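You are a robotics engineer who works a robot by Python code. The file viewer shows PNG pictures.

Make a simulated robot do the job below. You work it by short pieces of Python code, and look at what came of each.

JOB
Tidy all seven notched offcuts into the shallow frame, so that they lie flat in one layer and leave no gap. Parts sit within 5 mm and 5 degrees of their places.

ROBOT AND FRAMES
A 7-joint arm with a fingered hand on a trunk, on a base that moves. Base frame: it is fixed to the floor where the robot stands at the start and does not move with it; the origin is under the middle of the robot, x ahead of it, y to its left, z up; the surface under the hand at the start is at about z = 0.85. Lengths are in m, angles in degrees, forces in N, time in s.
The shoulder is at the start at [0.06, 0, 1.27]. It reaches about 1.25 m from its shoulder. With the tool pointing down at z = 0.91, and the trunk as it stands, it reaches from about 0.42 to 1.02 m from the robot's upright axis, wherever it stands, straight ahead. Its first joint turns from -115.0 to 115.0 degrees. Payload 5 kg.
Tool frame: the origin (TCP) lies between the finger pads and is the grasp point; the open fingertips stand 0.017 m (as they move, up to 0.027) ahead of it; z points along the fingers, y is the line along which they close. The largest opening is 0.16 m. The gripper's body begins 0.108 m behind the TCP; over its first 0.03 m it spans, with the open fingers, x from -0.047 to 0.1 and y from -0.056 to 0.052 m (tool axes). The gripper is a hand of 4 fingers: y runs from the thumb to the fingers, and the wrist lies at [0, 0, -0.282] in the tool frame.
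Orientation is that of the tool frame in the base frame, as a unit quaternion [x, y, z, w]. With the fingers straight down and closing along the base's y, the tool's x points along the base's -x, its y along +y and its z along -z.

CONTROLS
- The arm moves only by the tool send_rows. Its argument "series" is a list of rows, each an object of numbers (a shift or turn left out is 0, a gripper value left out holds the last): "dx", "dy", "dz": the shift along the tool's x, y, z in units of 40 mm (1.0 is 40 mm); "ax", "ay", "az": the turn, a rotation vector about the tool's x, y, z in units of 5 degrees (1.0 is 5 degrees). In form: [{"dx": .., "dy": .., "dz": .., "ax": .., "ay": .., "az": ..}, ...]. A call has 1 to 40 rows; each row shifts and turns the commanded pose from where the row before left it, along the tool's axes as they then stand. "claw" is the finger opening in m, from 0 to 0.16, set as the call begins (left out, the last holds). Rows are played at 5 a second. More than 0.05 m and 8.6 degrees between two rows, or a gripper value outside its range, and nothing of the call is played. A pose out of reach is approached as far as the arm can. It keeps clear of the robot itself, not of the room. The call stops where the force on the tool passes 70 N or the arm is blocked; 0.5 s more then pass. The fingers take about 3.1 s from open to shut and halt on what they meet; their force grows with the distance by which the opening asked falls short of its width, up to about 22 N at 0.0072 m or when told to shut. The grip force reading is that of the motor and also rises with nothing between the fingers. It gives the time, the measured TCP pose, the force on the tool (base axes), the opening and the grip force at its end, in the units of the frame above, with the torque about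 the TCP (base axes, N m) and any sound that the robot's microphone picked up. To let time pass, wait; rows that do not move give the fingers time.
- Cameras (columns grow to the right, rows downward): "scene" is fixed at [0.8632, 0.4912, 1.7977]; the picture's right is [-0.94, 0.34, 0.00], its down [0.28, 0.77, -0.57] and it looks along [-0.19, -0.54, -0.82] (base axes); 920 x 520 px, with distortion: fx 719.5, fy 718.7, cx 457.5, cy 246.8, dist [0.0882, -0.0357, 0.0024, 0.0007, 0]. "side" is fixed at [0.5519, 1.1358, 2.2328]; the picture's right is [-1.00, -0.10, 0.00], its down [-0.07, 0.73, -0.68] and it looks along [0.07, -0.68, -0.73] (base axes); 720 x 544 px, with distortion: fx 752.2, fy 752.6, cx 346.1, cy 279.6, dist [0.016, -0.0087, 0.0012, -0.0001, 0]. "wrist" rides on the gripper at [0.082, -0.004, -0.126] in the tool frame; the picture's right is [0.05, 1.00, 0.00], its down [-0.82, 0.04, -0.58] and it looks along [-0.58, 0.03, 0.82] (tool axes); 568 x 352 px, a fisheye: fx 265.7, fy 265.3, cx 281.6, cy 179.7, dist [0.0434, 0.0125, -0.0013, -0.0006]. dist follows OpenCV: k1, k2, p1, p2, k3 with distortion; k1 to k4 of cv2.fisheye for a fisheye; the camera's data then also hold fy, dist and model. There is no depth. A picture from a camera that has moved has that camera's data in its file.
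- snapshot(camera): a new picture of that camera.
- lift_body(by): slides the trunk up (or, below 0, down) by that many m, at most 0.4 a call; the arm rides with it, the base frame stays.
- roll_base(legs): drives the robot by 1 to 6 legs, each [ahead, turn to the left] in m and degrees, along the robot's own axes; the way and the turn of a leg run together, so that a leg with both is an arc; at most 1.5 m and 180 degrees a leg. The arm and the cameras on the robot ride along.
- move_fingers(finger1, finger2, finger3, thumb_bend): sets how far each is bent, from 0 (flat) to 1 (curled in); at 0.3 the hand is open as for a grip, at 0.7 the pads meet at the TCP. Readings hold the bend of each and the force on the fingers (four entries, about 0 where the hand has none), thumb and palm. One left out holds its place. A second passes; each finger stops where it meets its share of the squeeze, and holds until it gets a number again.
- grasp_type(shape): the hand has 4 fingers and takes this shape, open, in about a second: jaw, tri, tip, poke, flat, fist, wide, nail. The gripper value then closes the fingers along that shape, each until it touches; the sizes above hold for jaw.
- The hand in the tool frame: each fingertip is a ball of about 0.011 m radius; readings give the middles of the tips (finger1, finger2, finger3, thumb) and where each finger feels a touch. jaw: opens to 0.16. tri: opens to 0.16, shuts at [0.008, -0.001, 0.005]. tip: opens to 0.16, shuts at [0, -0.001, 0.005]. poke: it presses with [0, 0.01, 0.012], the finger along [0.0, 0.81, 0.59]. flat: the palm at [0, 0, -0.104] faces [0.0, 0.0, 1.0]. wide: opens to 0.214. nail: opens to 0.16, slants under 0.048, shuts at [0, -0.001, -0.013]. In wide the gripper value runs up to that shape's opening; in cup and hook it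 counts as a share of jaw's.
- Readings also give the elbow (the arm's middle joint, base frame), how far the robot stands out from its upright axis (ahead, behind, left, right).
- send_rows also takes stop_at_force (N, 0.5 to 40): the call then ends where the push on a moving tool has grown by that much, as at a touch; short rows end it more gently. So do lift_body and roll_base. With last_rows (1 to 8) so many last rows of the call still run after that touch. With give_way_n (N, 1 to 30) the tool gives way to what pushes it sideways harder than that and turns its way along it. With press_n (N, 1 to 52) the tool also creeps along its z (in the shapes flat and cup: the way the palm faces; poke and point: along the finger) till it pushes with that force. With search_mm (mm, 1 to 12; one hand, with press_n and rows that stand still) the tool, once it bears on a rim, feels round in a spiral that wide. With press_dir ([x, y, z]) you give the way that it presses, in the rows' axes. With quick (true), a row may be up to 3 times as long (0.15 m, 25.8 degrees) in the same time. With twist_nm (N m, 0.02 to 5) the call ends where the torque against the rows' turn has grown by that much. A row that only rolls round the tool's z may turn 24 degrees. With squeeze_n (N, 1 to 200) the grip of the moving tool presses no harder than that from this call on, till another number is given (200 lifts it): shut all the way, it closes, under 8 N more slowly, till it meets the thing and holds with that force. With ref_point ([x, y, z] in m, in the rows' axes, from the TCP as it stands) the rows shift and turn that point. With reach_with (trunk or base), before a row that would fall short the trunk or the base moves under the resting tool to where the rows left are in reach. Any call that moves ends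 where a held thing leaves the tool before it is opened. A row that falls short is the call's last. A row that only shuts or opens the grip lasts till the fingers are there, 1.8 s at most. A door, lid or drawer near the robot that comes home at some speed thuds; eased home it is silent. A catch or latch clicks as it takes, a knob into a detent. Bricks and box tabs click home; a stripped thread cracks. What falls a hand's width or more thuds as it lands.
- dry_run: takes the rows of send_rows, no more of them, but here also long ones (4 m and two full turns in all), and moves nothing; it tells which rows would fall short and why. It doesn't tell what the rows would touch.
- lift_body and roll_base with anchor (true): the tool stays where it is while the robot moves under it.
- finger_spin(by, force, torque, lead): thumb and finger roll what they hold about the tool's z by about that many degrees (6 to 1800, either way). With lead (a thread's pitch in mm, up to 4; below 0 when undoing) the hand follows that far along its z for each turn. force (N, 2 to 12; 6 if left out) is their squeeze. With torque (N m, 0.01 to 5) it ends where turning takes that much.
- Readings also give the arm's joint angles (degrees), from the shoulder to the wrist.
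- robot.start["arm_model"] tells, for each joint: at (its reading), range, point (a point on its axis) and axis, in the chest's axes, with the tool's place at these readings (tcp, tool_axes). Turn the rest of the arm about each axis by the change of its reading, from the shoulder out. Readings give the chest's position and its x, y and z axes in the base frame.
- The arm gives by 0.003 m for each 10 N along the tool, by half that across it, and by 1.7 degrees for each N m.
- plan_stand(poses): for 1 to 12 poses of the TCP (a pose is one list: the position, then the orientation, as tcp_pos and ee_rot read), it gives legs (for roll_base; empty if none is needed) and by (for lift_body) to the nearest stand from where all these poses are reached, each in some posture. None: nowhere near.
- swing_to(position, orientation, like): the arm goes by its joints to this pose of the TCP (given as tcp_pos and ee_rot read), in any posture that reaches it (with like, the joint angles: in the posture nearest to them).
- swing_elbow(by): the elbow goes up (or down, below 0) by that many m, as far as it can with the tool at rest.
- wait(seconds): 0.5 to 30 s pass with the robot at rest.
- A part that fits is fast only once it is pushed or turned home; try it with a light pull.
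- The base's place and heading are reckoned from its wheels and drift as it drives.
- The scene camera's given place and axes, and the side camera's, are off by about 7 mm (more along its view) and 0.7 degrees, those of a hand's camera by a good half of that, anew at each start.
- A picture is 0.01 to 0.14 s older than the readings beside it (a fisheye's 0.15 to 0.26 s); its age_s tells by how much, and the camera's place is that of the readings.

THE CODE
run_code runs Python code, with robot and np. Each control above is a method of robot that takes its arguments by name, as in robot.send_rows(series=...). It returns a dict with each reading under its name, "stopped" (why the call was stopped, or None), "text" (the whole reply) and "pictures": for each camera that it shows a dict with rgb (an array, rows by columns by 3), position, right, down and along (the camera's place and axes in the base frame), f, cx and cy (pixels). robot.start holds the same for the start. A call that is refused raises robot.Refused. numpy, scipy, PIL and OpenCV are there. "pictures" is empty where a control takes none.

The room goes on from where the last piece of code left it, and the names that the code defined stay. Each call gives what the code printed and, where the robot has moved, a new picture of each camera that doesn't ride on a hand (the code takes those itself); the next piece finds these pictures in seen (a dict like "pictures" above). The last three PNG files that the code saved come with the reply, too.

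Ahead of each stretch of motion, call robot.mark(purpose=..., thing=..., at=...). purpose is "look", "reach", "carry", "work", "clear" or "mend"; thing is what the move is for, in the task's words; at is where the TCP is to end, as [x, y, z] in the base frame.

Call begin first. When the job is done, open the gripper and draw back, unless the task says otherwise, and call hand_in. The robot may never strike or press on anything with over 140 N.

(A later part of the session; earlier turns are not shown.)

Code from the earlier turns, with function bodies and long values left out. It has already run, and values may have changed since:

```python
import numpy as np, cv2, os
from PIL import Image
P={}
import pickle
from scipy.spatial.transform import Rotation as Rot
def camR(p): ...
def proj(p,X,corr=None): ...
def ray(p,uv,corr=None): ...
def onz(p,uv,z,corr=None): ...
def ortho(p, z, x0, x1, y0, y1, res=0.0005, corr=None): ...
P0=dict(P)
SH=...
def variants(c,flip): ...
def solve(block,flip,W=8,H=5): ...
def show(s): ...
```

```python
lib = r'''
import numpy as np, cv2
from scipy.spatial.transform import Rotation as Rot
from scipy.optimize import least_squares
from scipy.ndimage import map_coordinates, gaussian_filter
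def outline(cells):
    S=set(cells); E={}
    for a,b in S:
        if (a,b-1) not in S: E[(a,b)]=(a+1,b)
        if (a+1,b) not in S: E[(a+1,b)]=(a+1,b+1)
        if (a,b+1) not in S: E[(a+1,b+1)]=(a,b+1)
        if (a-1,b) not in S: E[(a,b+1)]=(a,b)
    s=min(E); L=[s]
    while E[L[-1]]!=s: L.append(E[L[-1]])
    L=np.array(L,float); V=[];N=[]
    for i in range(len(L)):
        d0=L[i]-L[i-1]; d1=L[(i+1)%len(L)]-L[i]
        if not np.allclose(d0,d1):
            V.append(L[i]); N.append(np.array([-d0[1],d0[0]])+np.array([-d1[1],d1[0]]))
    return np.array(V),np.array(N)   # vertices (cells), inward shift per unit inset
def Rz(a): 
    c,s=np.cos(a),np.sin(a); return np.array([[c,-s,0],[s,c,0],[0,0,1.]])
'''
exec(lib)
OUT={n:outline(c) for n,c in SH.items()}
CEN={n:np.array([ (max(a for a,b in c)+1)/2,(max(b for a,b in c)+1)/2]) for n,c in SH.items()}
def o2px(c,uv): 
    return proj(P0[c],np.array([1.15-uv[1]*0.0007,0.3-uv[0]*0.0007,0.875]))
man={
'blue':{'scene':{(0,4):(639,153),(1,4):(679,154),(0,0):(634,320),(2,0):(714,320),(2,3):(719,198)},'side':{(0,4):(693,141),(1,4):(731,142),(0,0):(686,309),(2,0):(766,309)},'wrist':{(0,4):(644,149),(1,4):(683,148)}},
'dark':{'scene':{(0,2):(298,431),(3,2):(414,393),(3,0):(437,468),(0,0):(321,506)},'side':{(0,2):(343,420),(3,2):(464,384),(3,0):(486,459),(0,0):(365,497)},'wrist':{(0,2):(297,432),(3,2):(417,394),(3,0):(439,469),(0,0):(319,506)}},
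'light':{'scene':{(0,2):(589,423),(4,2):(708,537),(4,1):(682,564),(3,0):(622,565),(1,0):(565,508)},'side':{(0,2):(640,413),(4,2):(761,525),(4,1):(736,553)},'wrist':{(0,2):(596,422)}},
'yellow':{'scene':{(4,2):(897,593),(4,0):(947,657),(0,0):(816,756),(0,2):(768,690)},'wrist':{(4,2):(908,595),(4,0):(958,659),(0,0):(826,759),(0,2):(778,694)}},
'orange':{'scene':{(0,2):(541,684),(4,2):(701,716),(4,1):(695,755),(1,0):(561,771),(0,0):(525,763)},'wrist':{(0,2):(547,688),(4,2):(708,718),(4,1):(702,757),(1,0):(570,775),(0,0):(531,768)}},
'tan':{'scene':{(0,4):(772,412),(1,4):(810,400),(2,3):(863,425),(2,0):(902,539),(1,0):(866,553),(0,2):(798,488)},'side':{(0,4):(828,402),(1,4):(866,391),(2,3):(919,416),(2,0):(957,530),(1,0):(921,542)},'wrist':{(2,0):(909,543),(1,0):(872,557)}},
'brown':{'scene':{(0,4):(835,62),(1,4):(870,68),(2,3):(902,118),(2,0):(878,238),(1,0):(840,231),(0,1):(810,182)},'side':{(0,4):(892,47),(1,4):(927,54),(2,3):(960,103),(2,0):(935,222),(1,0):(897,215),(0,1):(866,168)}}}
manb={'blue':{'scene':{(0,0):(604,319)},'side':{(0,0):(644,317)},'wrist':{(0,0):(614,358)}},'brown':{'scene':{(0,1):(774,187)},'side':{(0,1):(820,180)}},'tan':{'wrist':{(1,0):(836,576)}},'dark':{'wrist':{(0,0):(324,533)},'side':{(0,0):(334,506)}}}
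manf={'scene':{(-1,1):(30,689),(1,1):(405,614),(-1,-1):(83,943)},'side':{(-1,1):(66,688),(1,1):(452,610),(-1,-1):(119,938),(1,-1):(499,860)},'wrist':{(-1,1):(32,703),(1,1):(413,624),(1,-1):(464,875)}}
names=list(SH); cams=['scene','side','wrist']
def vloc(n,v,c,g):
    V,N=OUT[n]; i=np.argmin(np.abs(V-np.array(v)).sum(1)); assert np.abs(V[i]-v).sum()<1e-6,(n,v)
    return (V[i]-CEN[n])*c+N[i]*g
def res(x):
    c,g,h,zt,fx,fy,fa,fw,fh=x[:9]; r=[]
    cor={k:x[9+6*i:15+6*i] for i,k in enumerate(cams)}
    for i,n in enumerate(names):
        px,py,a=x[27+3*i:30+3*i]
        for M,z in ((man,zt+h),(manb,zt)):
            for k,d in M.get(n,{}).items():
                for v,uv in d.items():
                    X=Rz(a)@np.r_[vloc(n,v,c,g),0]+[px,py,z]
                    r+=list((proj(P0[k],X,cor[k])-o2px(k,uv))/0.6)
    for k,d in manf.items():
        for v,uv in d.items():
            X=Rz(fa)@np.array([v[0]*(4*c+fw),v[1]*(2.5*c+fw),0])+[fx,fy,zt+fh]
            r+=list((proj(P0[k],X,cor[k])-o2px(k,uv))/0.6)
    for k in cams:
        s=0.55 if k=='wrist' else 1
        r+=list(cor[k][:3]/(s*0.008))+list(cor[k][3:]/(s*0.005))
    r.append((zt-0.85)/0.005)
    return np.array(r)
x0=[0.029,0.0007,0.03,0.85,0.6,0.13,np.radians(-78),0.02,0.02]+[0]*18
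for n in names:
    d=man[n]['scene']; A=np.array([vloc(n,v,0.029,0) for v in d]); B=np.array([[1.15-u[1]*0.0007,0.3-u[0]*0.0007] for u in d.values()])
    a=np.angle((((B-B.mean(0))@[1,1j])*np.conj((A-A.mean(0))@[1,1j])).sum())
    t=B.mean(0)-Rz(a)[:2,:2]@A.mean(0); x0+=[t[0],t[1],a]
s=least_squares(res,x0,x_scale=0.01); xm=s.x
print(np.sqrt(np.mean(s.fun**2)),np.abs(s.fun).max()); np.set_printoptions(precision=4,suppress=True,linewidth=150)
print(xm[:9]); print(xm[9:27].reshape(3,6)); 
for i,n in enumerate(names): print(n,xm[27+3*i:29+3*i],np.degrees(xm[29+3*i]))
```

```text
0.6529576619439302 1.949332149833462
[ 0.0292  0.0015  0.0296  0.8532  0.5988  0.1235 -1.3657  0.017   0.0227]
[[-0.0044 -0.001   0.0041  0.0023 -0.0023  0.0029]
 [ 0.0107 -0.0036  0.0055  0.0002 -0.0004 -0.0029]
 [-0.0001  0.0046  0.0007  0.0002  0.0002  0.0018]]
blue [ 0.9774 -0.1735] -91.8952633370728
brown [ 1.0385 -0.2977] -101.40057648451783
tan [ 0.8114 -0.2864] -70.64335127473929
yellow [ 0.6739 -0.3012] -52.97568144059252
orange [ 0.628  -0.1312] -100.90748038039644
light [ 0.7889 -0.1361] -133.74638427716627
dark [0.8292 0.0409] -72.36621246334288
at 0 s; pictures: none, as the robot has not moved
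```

```python
lib2 = r'''
# global parameters in PAR (name -> array), priors in PRI (name -> (mean, sigma))
PAR={}; PRI={}; VIEWS=[]; INST={}
def setp(n,v,sig=None,mean=None):
    PAR[n]=np.array(v,float).reshape(-1).copy()
    if sig is not None: PRI[n]=((PAR[n].copy() if mean is None else np.broadcast_to(np.array(mean,float),PAR[n].shape).copy()),np.broadcast_to(np.array(sig,float),PAR[n].shape).copy())
def prism_edges(V,z0,z1):
    # returns edges (A,B,n1,n2,kind); V ccw
    E=[]; n=len(V)
    nor=[]
    for i in range(n):
        d=V[(i+1)%n]-V[i]; d=d/np.linalg.norm(d); nor.append(np.array([d[1],-d[0],0]))
    for i in range(n):
        a,b=V[i],V[(i+1)%n]
        E.append((np.r_[a,z1],np.r_[b,z1]))
        E.append((np.r_[a,z0],np.r_[b,z0]))
        E.append((np.r_[a,z0],np.r_[a,z1]))
    return E
def rect(x0,x1,y0,y1): return np.array([[x0,y0],[x1,y0],[x1,y1],[x0,y1]])
def geom(kind,PAR,boxes=False):
    c,g,h=PAR['dim']
    if kind=='frame':
        mx,my,w,tf,hw,b,hb=PAR['fdim']; X=4*c+mx; Y=2.5*c+my
        bx,by=1.5*c,1.0*c
        if boxes:
            return [([-X-w,Y,0],[X+w,Y+w,tf+hw]),([-X-w,-Y-w,0],[X+w,-Y,tf+hw]),([-X-w,-Y,0],[-X,Y,tf+hw]),([X,-Y,0],[X+w,Y,tf+hw]),([-X-w,-Y-w,0],[X+w,Y+w,tf]),([bx-b/2,by-b/2,0],[bx+b/2,by+b/2,tf+hb])]
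        E=prism_edges(rect(-X,X,-Y,Y),tf,tf+hw)
        Eo=prism_edges(rect(-X-w,X+w,-Y-w,Y+w),0,tf+hw)
        E+=Eo[0::3]+Eo[2::3]
        E+=prism_edges(rect(bx-b/2,bx+b/2,by-b/2,by+b/2),tf,tf+hb)
        return np.array(E)
    if boxes:
        S=set(SH[kind]); B=[]; o=CEN[kind]
        for a,b in S:
            lo=(np.array([a,b])-o)*c+g; hi=lo+c-2*g
            B.append((np.r_[lo,-h/2],np.r_[hi+[c*((a+1,b) in S),0],h/2]))
            B.append((np.r_[lo,-h/2],np.r_[hi+[0,c*((a,b+1) in S)],h/2]))
            if {(a+1,b),(a,b+1),(a+1,b+1)}<=S: B.append((np.r_[lo,-h/2],np.r_[hi+c,h/2]))
        return B
    V,N=OUT[kind]
    return np.array(prism_edges((V-CEN[kind])*c+N*g,-h/2,h/2))
def toolpose(view,PAR):
    R,t=view['Rt'],view['tt']
    if view.get('jit'):
        j=PAR[view['jit']]; return R@Rot.from_rotvec(j[:3]).as_matrix(), t+R@j[3:]
    return R,t
def pose(iname,PAR,view=None):
    I=INST[iname]; p=PAR[iname]
    if I['on']=='hand':
        R=Rot.from_rotvec(p[:3]).as_matrix()@I['R0']; Rt,tt=toolpose(view,PAR)
        return Rt@R, tt+Rt@p[3:]
    if I['on']=='free':
        return Rot.from_rotvec(p[:3]).as_matrix()@I['R0'], p[3:].copy()
    z=PAR['zt'][0]
    if I['kind']=='frame': return Rz(p[2]),np.r_[p[:2],z]
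    if I['on']=='frame': z+=PAR['fdim'][3]
    R0=I.get('R0',np.eye(3)); c,g,h=PAR['dim']
    half=np.r_[CEN[I['kind']]*c-g,h/2]
    return Rz(p[2])@R0, np.r_[p[:2],z+np.abs(R0[2])@half]
def vproj(view,X,PAR):
    if view['cam']=='wrist' and view.get('jit'):
        Rt,tt=toolpose(view,PAR); X=((X-tt)@Rt)@view['Rt'].T+view['tt']
    return proj(view['pic'],X,PAR['c_'+view['cam']])
def vcenter(view,PAR):
    C,_=ray(view['pic'],[[100,100]],PAR['c_'+view['cam']])
    if view['cam']=='wrist' and view.get('jit'):
        Rt,tt=toolpose(view,PAR); C=Rt@(view['Rt'].T@(C-view['tt']))+tt
    return C
def occluded(view,X,PAR,eps=0.0002):
    C=vcenter(view,PAR); occ=np.zeros(len(X),bool)
    for i in view['inst']+view.get('occ',[]):
        R,t=pose(i,PAR,view); Xl=(X-t)@R; Cl=(C-t)@R; D=Cl-Xl; D=np.where(np.abs(D)<1e-9,1e-9,D)
        for lo,hi in geom(INST[i]['kind'],PAR,True):
            t0=(np.array(lo)+eps-Xl)/D; t1=(np.array(hi)-eps-Xl)/D
            a=np.minimum(t0,t1).max(1); b=np.maximum(t0,t1).min(1)
            occ|=(a<b)&(b>0)&(a<1)
    for A,B,r in view.get('caps',[]):
        pts=np.linspace(A,B,max(2,int(np.linalg.norm(B-A)/0.004)))
        D=C-X; L=np.linalg.norm(D,axis=1); D=D/L[:,None]
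        for q in pts:
            s=np.clip(((q-X)*D).sum(1),0,L); occ|=np.linalg.norm(X+D*s[:,None]-q,axis=1)<r
    return occ
def samples(view,PAR,step=2.5):
    out=[]; H,W=view['pic']['rgb'].shape[:2]
    for i in view['inst']:
        R,t=pose(i,PAR,view); E=geom(INST[i]['kind'],PAR)@R.T+t
        uv=vproj(view,E,PAR); ei=[];ss=[]
        for k in range(len(E)):
            L=np.linalg.norm(uv[k,1]-uv[k,0])
            if L<6 or L>2000: continue
            n=max(1,int((L-4)/step)); s=(2+(np.arange(n)+.5)/n*(L-4))/L
            ei+=[k]*n; ss+=list(s)
        if not ei: continue
        ei=np.array(ei); ss=np.array(ss)
        X=E[ei,0]+(E[ei,1]-E[ei,0])*ss[:,None]
        u=vproj(view,X,PAR); d=vproj(view,X+(E[ei,1]-E[ei,0])*0.002,PAR)-u; d/=np.linalg.norm(d,axis=1,keepdims=True)
        ok=(u[:,0]>5)&(u[:,0]<W-6)&(u[:,1]>5)&(u[:,1]<H-6)&~occluded(view,X,PAR)
        if view['cam']=='wrist': ok&=np.hypot(u[:,0]-281.6,u[:,1]-179.7)<292
        if view.get('mask') is not None:
            ok&=~view['mask'][np.clip(u[:,1].round().astype(int),0,H-1),np.clip(u[:,0].round().astype(int),0,W-1)]
        if ok.any(): out.append(dict(i=i,ei=ei[ok],s=ss[ok],u=u[ok],d=d[ok],n=np.c_[-d[ok,1],d[ok,0]]))
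    return out
def measure(view,PAR,rng=2.5,thr=3.0):
    if 'img' not in view: view['img']=[gaussian_filter(view['pic']['rgb'][...,k].astype(float),0.5) for k in range(3)]
    S=samples(view,PAR)
    if not S: return []
    allu=np.vstack([s['u'] for s in S]); alld=np.vstack([s['d'] for s in S]); allid=np.concatenate([s['ei']+1000*k for k,s in enumerate(S)])
    off=np.arange(-rng-1,rng+1.01,0.25); out=[]
    for k,s in enumerate(S):
        # drop samples with another, near-parallel visible edge too close
        dv=allu[None]-s['u'][:,None]; dn=np.abs((dv*s['n'][:,None]).sum(-1)); da=np.abs((dv*s['d'][:,None]).sum(-1))
        near=(allid[None]!=(s['ei']+1000*k)[:,None])&(da<2)&(np.abs(s['d']@alld.T)>0.8)
        dmin=np.where(near,dn,99).min(1)
        prof=0
        for a in (-1,0,1):
            q=s['u'][:,None]+s['n'][:,None]*off[None,:,None]+a*s['d'][:,None]
            prof=prof+np.stack([map_coordinates(im,[q[...,1],q[...,0]],order=1,mode='nearest') for im in view['img']],-1)/3
        G=np.linalg.norm(prof[:,6:]-prof[:,:-6],axis=-1)/1.5; o=off[3:-3]
        lim=np.minimum(rng,dmin*0.55)
        Gw=G*np.exp(-0.5*(o/(rng*1.2))**2)
        pk=np.zeros_like(G,bool); pk[:,1:-1]=(G[:,1:-1]>=G[:,2:])&(G[:,1:-1]>G[:,:-2])
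        Gw=np.where(pk&(np.abs(o)[None]<=lim[:,None]),Gw,0)
        j=np.clip(Gw.argmax(1),1,len(o)-2); ar=np.arange(len(j))
        g0,g1,g2=G[ar,j-1],G[ar,j],G[ar,j+1]
        dd=o[j]+0.25*np.clip(0.5*(g0-g2)/np.minimum(g0-2*g1+g2,-1e-9),-1,1)
        ok=(Gw[ar,j]>0)&(g1>thr)&(dmin>2.6)
        if ok.any():
            out.append(dict(i=s['i'],ei=s['ei'][ok],s=s['s'][ok],n=s['n'][ok],m=(s['u']+s['n']*dd[:,None])[ok],w=np.clip(g1[ok]/12,0.3,1)))
    return out
def vres(view,M,PAR):
    if not M: return np.zeros(0)
    Xs=[]
    for m in M:
        R,t=pose(m['i'],PAR,view); E=geom(INST[m['i']]['kind'],PAR)
        Xs.append((E[m['ei'],0]+(E[m['ei'],1]-E[m['ei'],0])*m['s'][:,None])@R.T+t)
    u=vproj(view,np.vstack(Xs),PAR)
    return ((u-np.vstack([m['m'] for m in M]))*np.vstack([m['n'] for m in M])).sum(1)
def vdeps(v):
    return set(['dim','fdim','zt','c_'+v['cam']]+v['inst']+([v['jit']] if v.get('jit') else []))
def fit(views,free,rngs=(3,2,1.5,1.5),sig=1.0,extra=None,verbose=True):
    idx={}; n=0
    for f in free: idx[f]=slice(n,n+len(PAR[f])); n+=len(PAR[f])
    for rng in rngs:
        Ms=[measure(v,PAR,rng) for v in views]
        for it in range(3):
            Hs=np.eye(n)*1e-3; b=np.zeros(n); stats=[]
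            for v,M in zip(views,Ms):
                if not M: stats.append((0,0)); continue
                r=vres(v,M,PAR); w=np.concatenate([m['w'] for m in M])**2/(1+(r/(0.25*rng))**2)/sig**2*v.get('wt',1)
                J=np.zeros((len(r),n))
                for f in free:
                    if f in vdeps(v):
                        for k in range(len(PAR[f])):
                            Q=dict(PAR); Q[f]=PAR[f].copy(); Q[f][k]+=1e-6
                            J[:,idx[f].start+k]=(vres(v,M,Q)-r)/1e-6
                Hs+=J.T@(J*w[:,None]); b+=J.T@(w*r); stats.append((len(r),round(float(np.median(np.abs(r))),2)))
            if extra is not None:
                r=extra(PAR); J=np.zeros((len(r),n))
                for f in free:
                    for k in range(len(PAR[f])):
                        Q=dict(PAR); Q[f]=PAR[f].copy(); Q[f][k]+=1e-6; J[:,idx[f].start+k]=(extra(Q)-r)/1e-6
                Hs+=J.T@J; b+=J.T@r
            for f in free:
                if f in PRI:
                    m,s=PRI[f]; ii=np.arange(n)[idx[f]]; Hs[ii,ii]+=1/s**2; b[ii]+=(PAR[f]-m)/s**2
            d=-np.linalg.solve(Hs,b)
            for f in free: PAR[f]=PAR[f]+d[idx[f]]
    sd=np.sqrt(np.diag(np.linalg.inv(Hs)))
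    if verbose: print('fit',stats)
    return {f:sd[idx[f]] for f in free}
def overlay(view,fn,box=None,k=4,meas=False):
    im=view['pic']['rgb']; H,W=im.shape[:2]
    x0,y0,x1,y1=box or (0,0,W,H)
    o=cv2.resize(np.ascontiguousarray(im[y0:y1,x0:x1]),None,fx=k,fy=k,interpolation=cv2.INTER_CUBIC)
    for s in samples(view,PAR):
        for u in s['u']: cv2.circle(o,(int(round(((u[0]-x0+.5)*k-.5)*4)),int(round(((u[1]-y0+.5)*k-.5)*4))),4,(0,255,0),-1,cv2.LINE_AA,2)
    Image.fromarray(o).save(fn)
'''
exec(lib2)
setp('dim',[0.0292,0.001,0.0296],0.003); setp('zt',[0.852],0.005,0.85)
setp('fdim',[0.0,0.0,0.018,0.006,0.015,0.026,0.015],0.004)
for i,k in enumerate(cams):
    s=0.55 if k=='wrist' else 1
    setp('c_'+k,xm[9+6*i:15+6*i],[s*0.008]*3+[s*0.005]*3,0)
INST['frame']=dict(kind='frame',on='table'); setp('frame',xm[4:7],[0.02,0.02,0.2])
for i,n in enumerate(names):
    INST[n+'0']=dict(kind=n,on='table'); setp(n+'0',xm[27+3*i:30+3*i],[0.02,0.02,0.2])
def polymask(shape,polys):
    m=np.zeros(shape[:2],np.uint8)
    for p in polys: cv2.fillPoly(m,[np.array(p,np.int32)],1)
    return m>0
masks={'scene':[[(480,0),(660,0),(650,150),(617,320),(585,328),(535,340),(515,230),(482,200)]],
'side':[[(328,120),(422,120),(422,225),(392,240),(386,308),(336,308),(328,225)]],
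'wrist':[[(115,142),(155,142),(158,230),(200,352),(80,352),(75,220)]]}
for k in cams:
    VIEWS.append(dict(cam=k,pic=P0[k],inst=['frame']+[n+'0' for n in names],mask=polymask(P0[k]['rgb'].shape,masks[k])))
free=['dim','zt','fdim','frame']+['c_'+k for k in cams]+[n+'0' for n in names]
sd=fit(VIEWS,free,rngs=(3,2.5,2,1.5,1.5))
for f in free: print(f,PAR[f],sd[f])
overlay(VIEWS[0],'a.png',(120,130,520,340)); overlay(VIEWS[0],'b.png',(320,270,680,510)); overlay(VIEWS[2],'c.png',(30,0,430,270))
```

```text
fit [(1166, 0.11), (485, 0.09), (741, 0.13)]
dim [0.029  0.0007 0.0309] [0.0001 0.0001 0.0003]
zt [0.8532] [0.0028]
fdim [0.0006 0.0007 0.0177 0.0102 0.0162 0.0278 0.0159] [0.0004 0.0003 0.0001 0.0008 0.0004 0.0005 0.0009]
frame [ 0.5992  0.1252 -1.3641] [0.0024 0.0024 0.0032]
c_scene [-0.0022 -0.0001  0.0013  0.0035 -0.0037  0.0024] [0.0023 0.0025 0.0029 0.0028 0.0028 0.0027]
c_side [ 0.0097 -0.0029  0.0057  0.0009  0.0011 -0.0026] [0.0022 0.0024 0.003  0.0039 0.0038 0.0043]
c_wrist [ 0.0012  0.0035 -0.0011 -0.0002  0.0006  0.0021] [0.0023 0.0025 0.0026 0.0023 0.0023 0.0022]
blue0 [ 0.9783 -0.1723 -1.6102] [0.003  0.0032 0.0066]
brown0 [ 1.0391 -0.2963 -1.7785] [0.0032 0.0037 0.0075]
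tan0 [ 0.8118 -0.285  -1.2392] [0.0029 0.0034 0.0081]
yellow0 [ 0.6736 -0.2983 -0.9196] [0.0028 0.0034 0.007 ]
orange0 [ 0.6284 -0.1283 -1.7634] [0.0025 0.0029 0.0063]
light0 [ 0.7894 -0.1342 -2.3305] [0.0026 0.0029 0.0065]
dark0 [ 0.8298  0.0425 -1.244 ] [0.0025 0.0026 0.0088]
at 0 s; pictures: a.png, b.png, c.png
```

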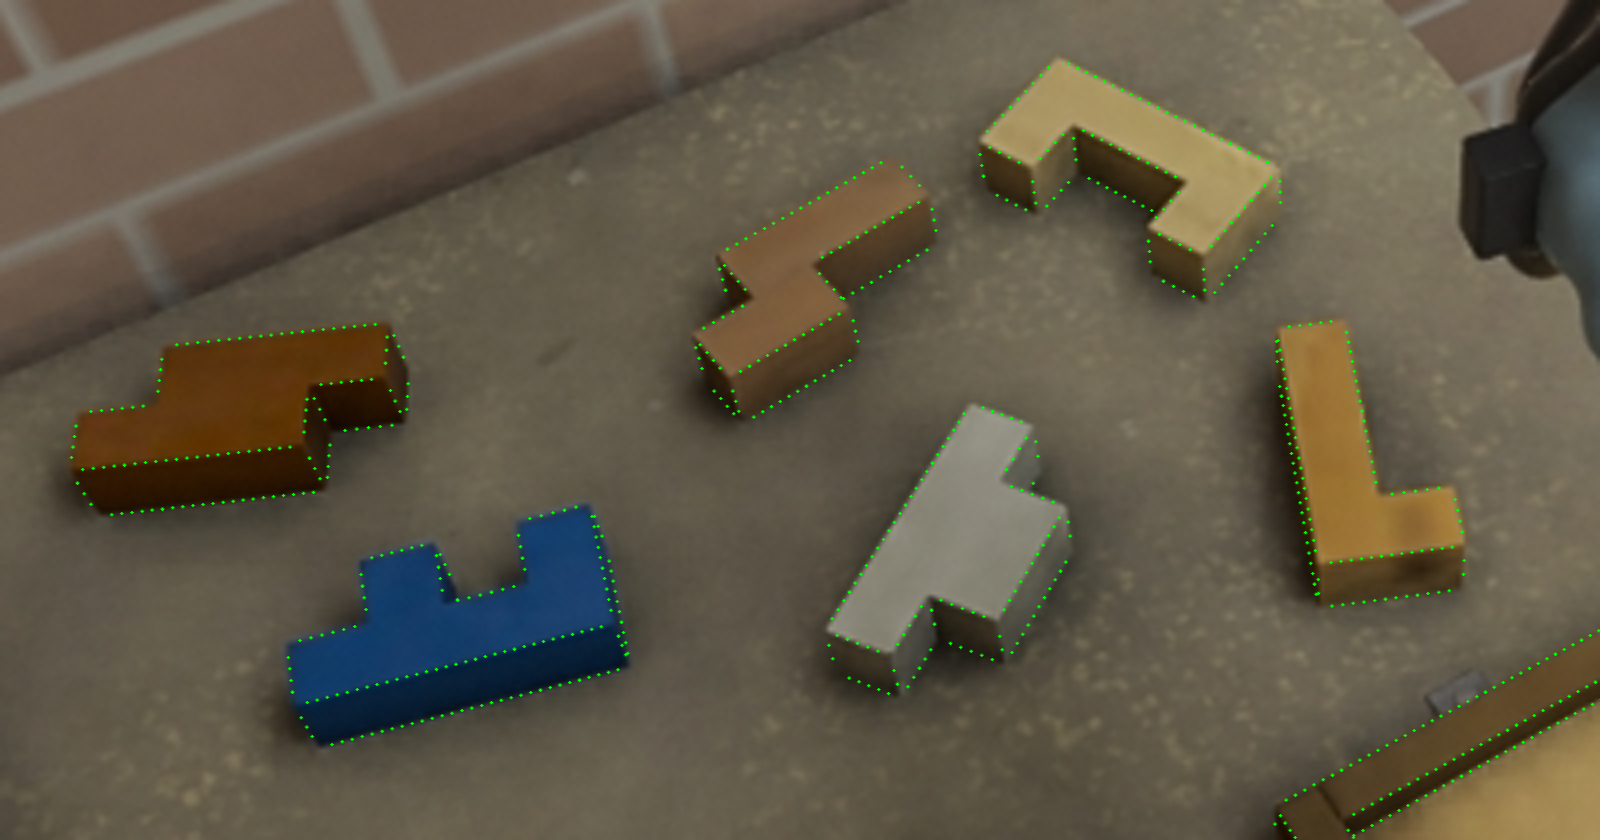

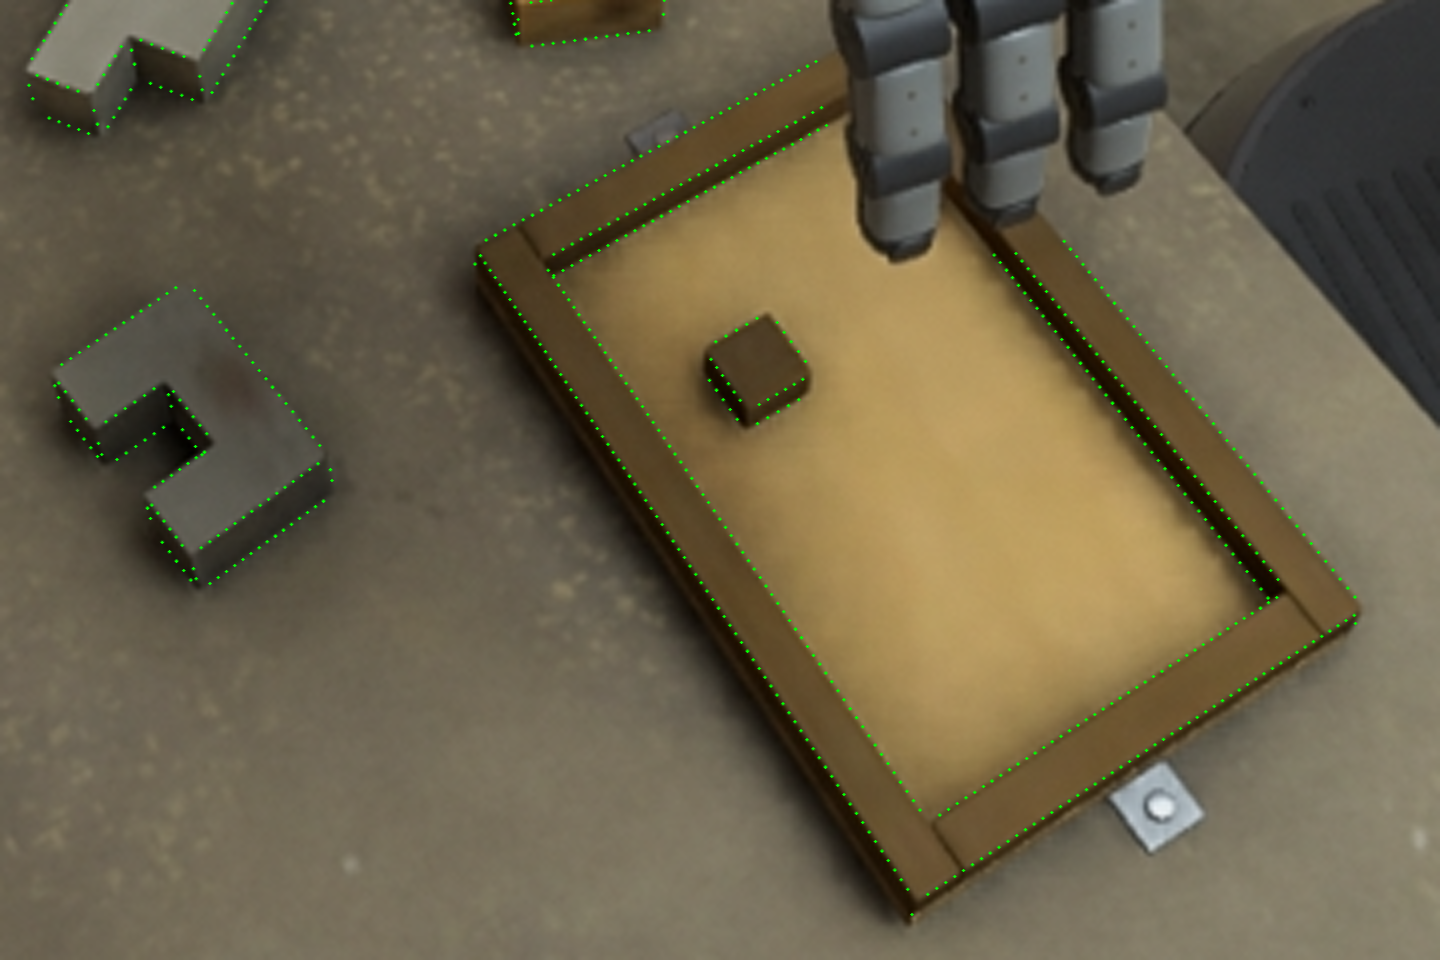

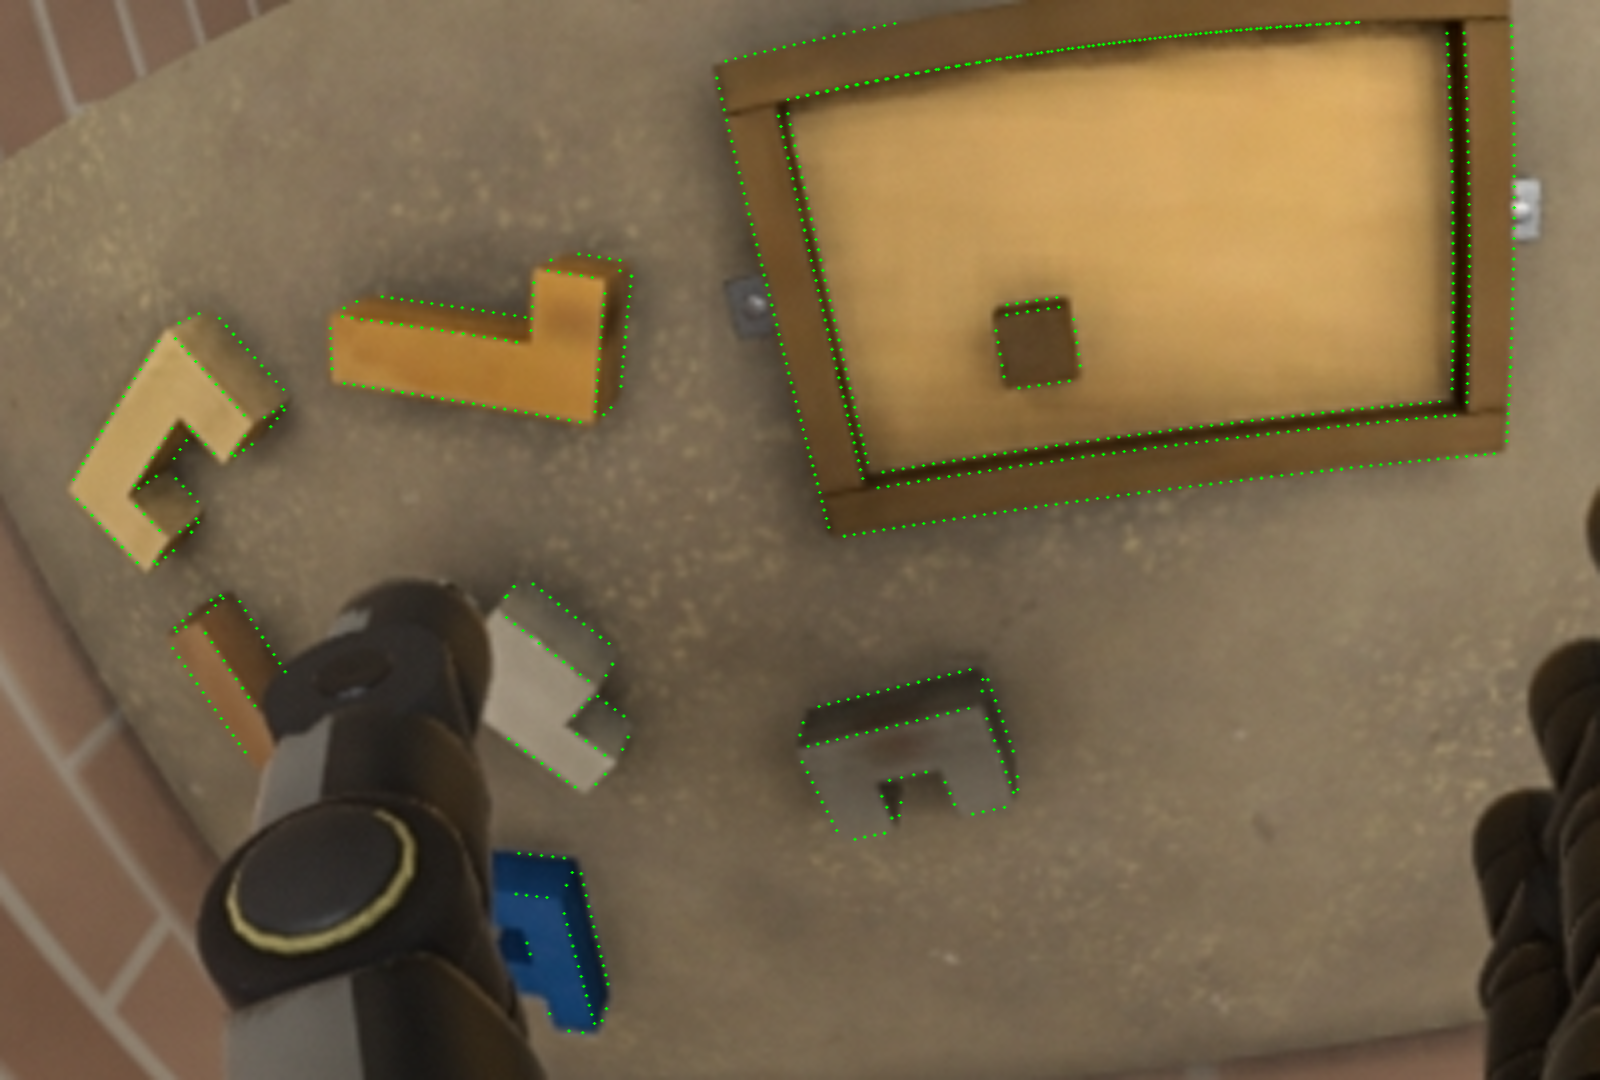

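```python
zt=PAR['zt'][0]
for nm,c,pts in [('front','scene',[(440,97),(485,152),(660,358),(795,505)]),('front','side',[(400,192),(436,350),(480,540)]),('right wall','scene',[(76,243),(250,172),(432,96)]),('right wall','side',[(162,207),(300,197),(398,191)]),('far wall','scene',[(76,243),(130,385),(182,515)]),('far wall','side',[(162,207),(148,380),(133,540)])]:
    X=onz(P0[c],pts,zt,PAR['c_'+c]); a=np.radians(11.85)
    print(nm,c,X[:,:2].round(3).tolist(),'uv',(X@Rz(a))[:,:2].round(3).tolist())
for z in (0.1,0.2,0.3):
    print(z,onz(P0['side'],[(466,450),(500,398),(555,386),(676,500),(490,530)],z,PAR['c_side'])[:,:2].round(3).tolist())
AM=robot.start['arm_model']
Q0=np.array(AM['at']); PT=np.array(AM['point']); AX=np.array(AM['axis']); AX/=np.linalg.norm(AX,axis=1,keepdims=True); RNG=np.array(AM['range'])
def fk(q,base=(0,0,0,1.271)):
    R=Rz(np.radians(base[2])); t=np.array([base[0],base[1],base[3]]); pts=[];axs=[]
    for i in range(7):
        pts.append(R@PT[i]+t); axs.append(R@AX[i])
        Ri=Rot.from_rotvec(AX[i]*np.radians(q[i]-Q0[i])).as_matrix()
        t=t+R@(PT[i]-Ri@PT[i]); R=R@Ri
    return R@np.array(AM['tcp'])+t,R@np.array(AM['tool_axes']).T,np.array(pts),np.array(axs)
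def ik(p,R,q,base,it=60):
    q=np.array(q,float)
    for _ in range(it):
        t,Rc,pts,axs=fk(q,base); e=np.r_[p-t,0.3*Rot.from_matrix(R@Rc.T).as_rotvec()]
        if np.linalg.norm(e)<1e-4: break
        J=np.vstack([np.cross(axs,t-pts).T,0.3*axs.T])
        dq=np.degrees(J.T@np.linalg.solve(J@J.T+1e-4*np.eye(6),e)); dq*=min(1,10/np.abs(dq).max())
        q=np.clip(q+dq,RNG[:,0],RNG[:,1])
    return q,np.linalg.norm(e)
RD=np.diag([-1.,1,-1])
def ori(yaw,tilt=0):
    # tilt>0: the wrist leans to the camera's side (tool +x)
    return Rz(np.radians(yaw))@RD@Rot.from_rotvec([0,-np.radians(tilt),0]).as_matrix()
print(ori(0,30)@[0,0,-1])
for yaw in (0,45,90,135):
    q=Q0
    for y in np.linspace(0,yaw,5): q,e=ik(np.array([0.6,0.12,0.9]),ori(y),q,(0,0,0,1.271))
    print(yaw,q.round(0),e)
Image.fromarray(P0['side']['rgb'][180:544,400:720]).resize((960,1092),Image.LANCZOS).save('a.png')
Image.fromarray(P0['scene']['rgb'][0:350,470:680]).resize((840,1400),Image.LANCZOS).save('b.png')
```

```text
front scene [[0.547, -0.469], [0.518, -0.311], [0.426, 0.147], [0.369, 0.38]] uv [[0.439, -0.571], [0.443, -0.411], [0.447, 0.056], [0.439, 0.297]]
front side [[0.553, -0.474], [0.442, 0.07], [0.351, 0.511]] uv [[0.443, -0.578], [0.447, -0.023], [0.448, 0.428]]
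right wall scene [[1.196, -0.347], [0.915, -0.404], [0.56, -0.476]] uv [[1.1, -0.585], [0.812, -0.583], [0.451, -0.581]]
right wall side [[1.196, -0.342], [0.828, -0.424], [0.558, -0.478]] uv [[1.1, -0.581], [0.723, -0.585], [0.448, -0.583]]
far wall scene [[1.196, -0.347], [1.141, -0.069], [1.095, 0.133]] uv [[1.1, -0.585], [1.102, -0.302], [1.099, -0.095]]
far wall side [[1.196, -0.342], [1.076, 0.219], [1.002, 0.578]] uv [[1.1, -0.581], [1.098, -0.006], [1.099, 0.36]]
0.1 [[0.28, -0.123], [0.164, -0.333], [-0.024, -0.402], [-0.353, -0.02], [0.212, 0.135]]
0.2 [[0.293, -0.064], [0.182, -0.264], [0.002, -0.33], [-0.31, 0.035], [0.228, 0.182]]
0.3 [[0.305, -0.005], [0.2, -0.195], [0.029, -0.258], [-0.268, 0.089], [0.244, 0.229]]
[-0.5    0.     0.866]
0 [ -3.  44.  11. 119. -24.  19. -56.] 1.2623890947061162e-05
45 [  5.  45.  21. 119. -41.  23. -86.] 3.1037815169465404e-06
90 [  13.   48.   31.  119.  -55.   28. -120.] 2.471907969110604e-06
135 [  20.   52.   40.  119.  -64.   34. -158.] 2.1146409542020226e-06
at 0 s; pictures: a.png, b.png
```

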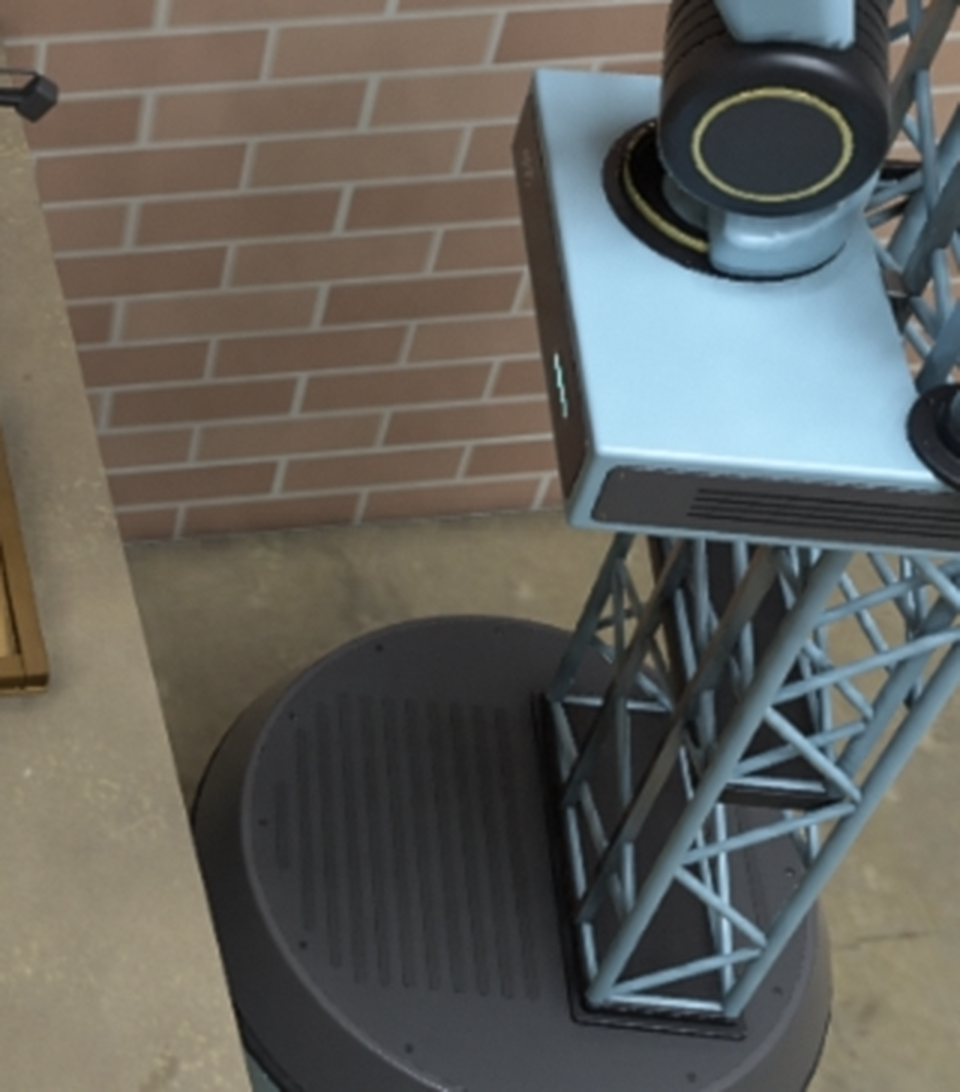

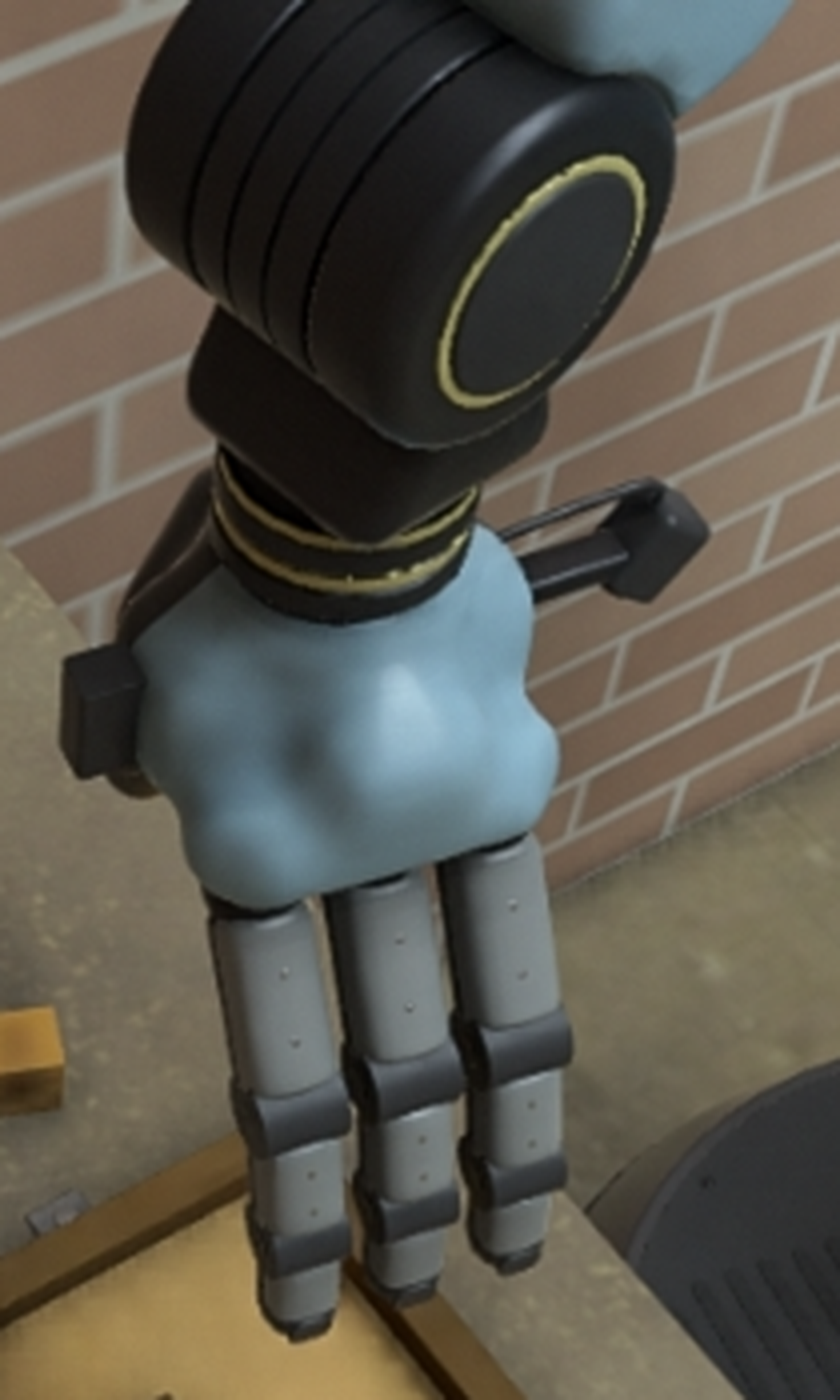

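```python
def quat(R): return Rot.from_matrix(R).as_quat()
def ploc(inst,xy,z):
    R,t=pose(inst,PAR); k=INST[inst]['kind']; p=R@np.r_[(np.array(xy)-CEN[k])*PAR['dim'][0],0]+t; p[2]=z; return p
def floc(xy,z):
    R,t=pose('frame',PAR); p=R@np.r_[(np.array(xy)-[4,2.5])*PAR['dim'][0],0]+t; p[2]=z; return p
def postures(p,R,base,n=60,seed=0):
    rs=np.random.RandomState(seed); out=[]
    for _ in range(n):
        q=np.array([rs.uniform(-60,60),rs.uniform(10,80),rs.uniform(-60,60),rs.uniform(20,130),rs.uniform(-160,160),rs.uniform(-100,100),rs.uniform(-170,170)])
        q,e=ik(p,R,q,base,80)
        if e<1e-3 and abs(q[2])<70: out.append(q)
    return np.array(out)
base=(0.11,0,0,1.271)
pR=ploc('brown0',(0.5,2.5),zt+0.02); print(pR)
for tilt in (-45,-35):
    Q=postures(pR,ori(78.1,tilt),base); print(tilt); print(Q[np.argsort(Q[:,2])][::2].round(0))
poses=[list(pR)+list(quat(ori(78.1,-45))), list(floc((1.5,1),zt+0.035))+list(quat(ori(101.85))), list(ploc('blue0',(1,2.5),zt+0.022))+list(quat(ori(-2.3)))]
print(robot.plan_stand(poses=poses))
```

```text
[ 1.0563 -0.2851  0.8732]
-45
[[  -6.   95.  -58.   28. -164.  -72.    9.]
 [  -6.   95.  -58.   28. -164.  -72.    9.]
 [  -6.   95.  -58.   28. -164.  -72.    9.]
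 [  -4.   92.  -43.   28.   -1.   72. -167.]
 [  -1.   90.  -29.   28.  164.  -72.   17.]
 [   2.   89.  -17.   28.  -29.   73. -160.]
 [   2.   89.  -15.   28.  149.  -73.   20.]
 [   3.   89.  -10.   28.  -36.   74. -159.]
 [   4.   89.   -7.   28.  -39.   75. -158.]
 [   5.   89.   -4.   28.  138.  -75.   23.]
 [   7.   89.    7.   28.  126.  -77.   25.]
 [   9.   89.   16.   28.  117.  -79.   26.]
 [  10.   90.   20.   28.  113.  -80.   26.]
 [  10.   90.   21.   28.  112.  -80.   26.]
 [  11.   90.   25.   28.  -72.   81. -153.]
 [  13.   91.   35.   28.   98.  -84.   27.]
 [  14.   91.   37.   28.  -83.   84. -153.]
 [  16.   94.   54.   28.   79.  -89.   27.]]
-35
[[  -7.   94.  -68.   34. -143.  -70.   -1.]
 [  -5.   90.  -49.   34. -164.  -67.    4.]
 [  -5.   90.  -49.   34. -164.  -67.    4.]
 [  -5.   90.  -49.   34. -164.  -67.    4.]
 [  -2.   87.  -38.   34.    4.   66. -172.]
 [   2.   85.  -20.   34.  164.  -67.   14.]
 [   5.   84.  -10.   34.  -27.   68. -163.]
 [   6.   84.   -6.   34.  -31.   69. -162.]
 [   6.   84.   -5.   34.  -32.   69. -161.]
 [  10.   84.    6.   34.  -44.   71. -159.]
 [  14.   85.   20.   34.  122.  -74.   24.]
 [  14.   85.   24.   34.  118.  -75.   25.]
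 [  15.   86.   26.   34.  -65.   76. -155.]
 [  15.   86.   28.   34.  -66.   76. -155.]
 [  16.   86.   28.   34.  -66.   76. -155.]
 [  18.   87.   38.   34.  -76.   79. -154.]
 [  20.   89.   47.   34.   95.  -82.   27.]
 [  22.   93.   61.   34.   80.  -87.   27.]]
{'stopped': None, 'text': 'legs: [[0.0, -26.6], [0.3354, 0.0], [0.0, 26.6]]\nby: 0.0', 'legs': [[0.0, -26.6], [0.3354, 0.0], [0.0, 26.6]], 'by': 0.0, 'pictures': {}}
at 0 s; pictures: scene, side
```

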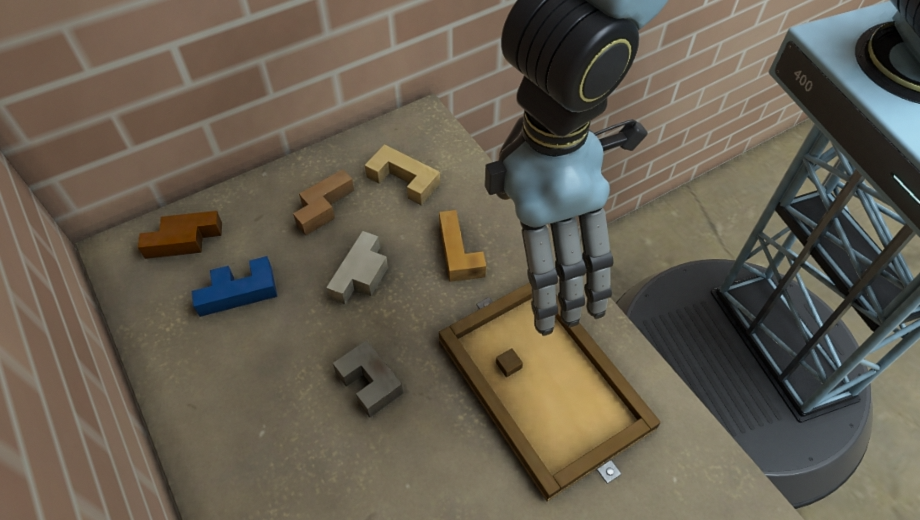

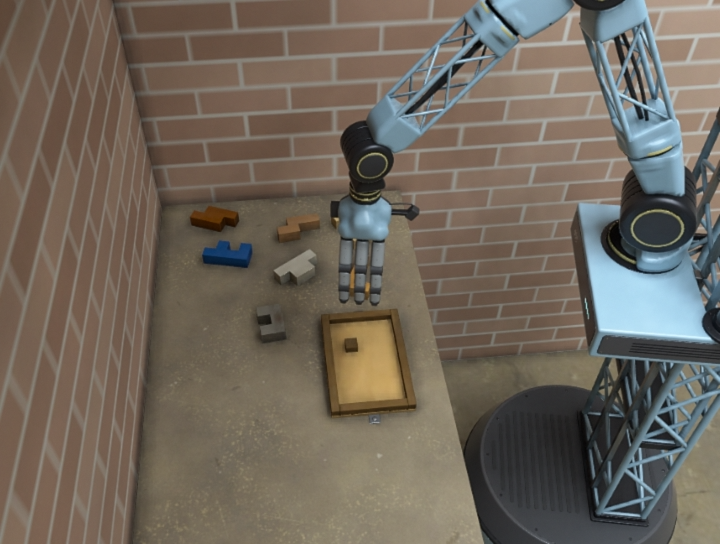

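```python
lib3=r'''
from scipy.ndimage import gaussian_filter1d
def R6(w):
    return Rz(np.radians(w[3]))@RD@Rot.from_rotvec([np.radians(w[5]),0,0]).as_matrix()@Rot.from_rotvec([0,-np.radians(w[4]),0]).as_matrix()
def to6(p,R,near):
    a,b,c=Rot.from_matrix(R@np.eye(3)).as_matrix(),0,0
    y=R[:,1]; yaw=np.degrees(np.arctan2(-y[0],y[1])); yaw+=360*np.round((near-yaw)/360)
    M=RD.T@Rz(np.radians(yaw)).T@R
    roll=np.degrees(np.arctan2(M[2,1],M[1,1])); M=Rot.from_rotvec([-np.radians(roll),0,0]).as_matrix()@M
    tilt=-np.degrees(np.arctan2(M[0,2],M[0,0]))
    return np.r_[p,yaw,tilt,roll]
def W(p,yaw,tilt=0,roll=0): return np.r_[p,yaw,tilt,roll].astype(float)
def up(w,dz): w=np.array(w,float); w[2]+=dz; return w
def back(w,d): w=np.array(w,float); w[:3]-=d*R6(w)[:,2]; return w
def path(ws,v=0.04,om=8.0,blend=0.02,ramp=2):
    ws=[np.array(w,float) for w in ws]; D=[ws[0]]; dt=0.05
    for a,b in zip(ws[:-1],ws[1:]):
        L=max(np.linalg.norm(b[:3]-a[:3])/v,np.linalg.norm(b[3:]-a[3:])/om); n=max(1,int(np.ceil(L/dt)))
        D+=[a+(b-a)*(i+1)/n for i in range(n)]
    D=np.array(D)
    if len(ws)>2 and blend>0:
        sg=blend/v/dt; m=min(len(D)-1,int(4*sg)+1)
        E=np.vstack([2*D[0]-D[m:0:-1],D,2*D[-1]-D[-2:-m-2:-1]]); D=gaussian_filter1d(E,sg,axis=0,mode='nearest')[m:-m]
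        D[0]=ws[0]; D[-1]=ws[-1]
    T=(len(D)-1)*dt
    if T<=0.3 or ramp==0: n=max(1,int(np.ceil(T-1e-6))); s=np.arange(1,n+1)/n
    else:
        n=int(np.ceil(T+ramp*0.999)); k=np.arange(n)
        sp=np.minimum(1,np.minimum(k+1,n-k)/(ramp+1.0)); s=np.cumsum(sp)/sp.sum()
    idx=s*(len(D)-1)
    return [ws[0]]+[np.array([np.interp(i,np.arange(len(D)),D[:,c]) for c in range(6)]) for i in idx]
def rows_of(seq):
    rows=[]
    for a,b in zip(seq[:-1],seq[1:]):
        Ra=R6(a); d=Ra.T@(b[:3]-a[:3])/0.04; r=np.degrees(Rot.from_matrix(Ra.T@R6(b)).as_rotvec())/5
        rows.append(dict(zip(['dx','dy','dz','ax','ay','az'],[round(float(x),5) for x in np.r_[d,r]])))
    return rows
def meas(r,near): return to6(np.array(r['tcp_pos']),Rot.from_quat(r['ee_rot']).as_matrix(),near)
def lin(ws,n):
    out=[np.array(ws[0],float)]
    for a,b,k in zip(ws[:-1],ws[1:],n): out+=[a+(b-a)*(i+1)/k for i in range(k)]
    return out
'''
exec(lib3)
w0=meas(robot.start,0); print(w0, to6(w0[:3],R6(W(w0[:3],78,-75,3)),70))
sh=np.array([-0.11,0,0,0,0,0])
def dry(ws,n):
    r=robot.dry_run(series=rows_of(lin([w0]+[w+sh for w in ws],n))); print(r['text']); return r
pick=W(pR,78.1,-45)
for S,psi in (([0.72,-0.03],45),([0.75,0.30],60),([0.90,0.18],70),([0.93,-0.1],60)):
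    ps=np.r_[S,zt+0.045]
    print(S,psi)
    dry([up(pick,0.08),pick,up(pick,0.08),W(ps+[0,0,0.06],psi,45),W(ps,psi,45),W(ps,psi,-75),W(ps+[0,0,0.08],psi,-75),W(floc((3.5,3.5),zt+0.09),11.85,15),W(floc((3.5,3.5),zt+0.035),11.85,15)],[6,1,1,8,1,10,1,8,1])
```

```text
[ 0.6162  0.0786  1.1296  0.     -0.      0.    ] [  0.6162   0.0786   1.1296  78.     -75.       3.    ]
[0.72, -0.03] 45
every row is in reach
fingertips at the last pose, as now bent (base frame): [[0.469, 0.226, 0.875], [0.497, 0.232, 0.883], [0.526, 0.237, 0.891], [0.534, 0.053, 0.886]]
[0.75, 0.3] 60
would fall short: row 27, 28 (row 27: joint 6 at its end (1 is at the shoulder); short by 0.001 m and 5.0 degrees; another posture of the arm reaches the last pose; with reach_with the robot looks for a place from which the rows are in reach)
fingertips at the last pose, as now bent (base frame): [[0.469, 0.226, 0.875], [0.498, 0.231, 0.883], [0.526, 0.237, 0.891], [0.534, 0.053, 0.886]]
[0.9, 0.18] 70
would fall short: row 27, 28, 36 (row 27: joint 6 at its end (1 is at the shoulder); short by 0.001 m and 6.0 degrees; another posture of the arm reaches the last pose; with reach_with the robot looks for a place from which the rows are in reach)
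fingertips at the last pose, as now bent (base frame): [[0.469, 0.225, 0.875], [0.497, 0.231, 0.883], [0.526, 0.237, 0.891], [0.534, 0.053, 0.886]]
[0.93, -0.1] 60
every row is in reach
fingertips at the last pose, as now bent (base frame): [[0.47, 0.226, 0.875], [0.498, 0.232, 0.883], [0.526, 0.238, 0.891], [0.535, 0.053, 0.886]]
at 0 s; pictures: scene, side
```

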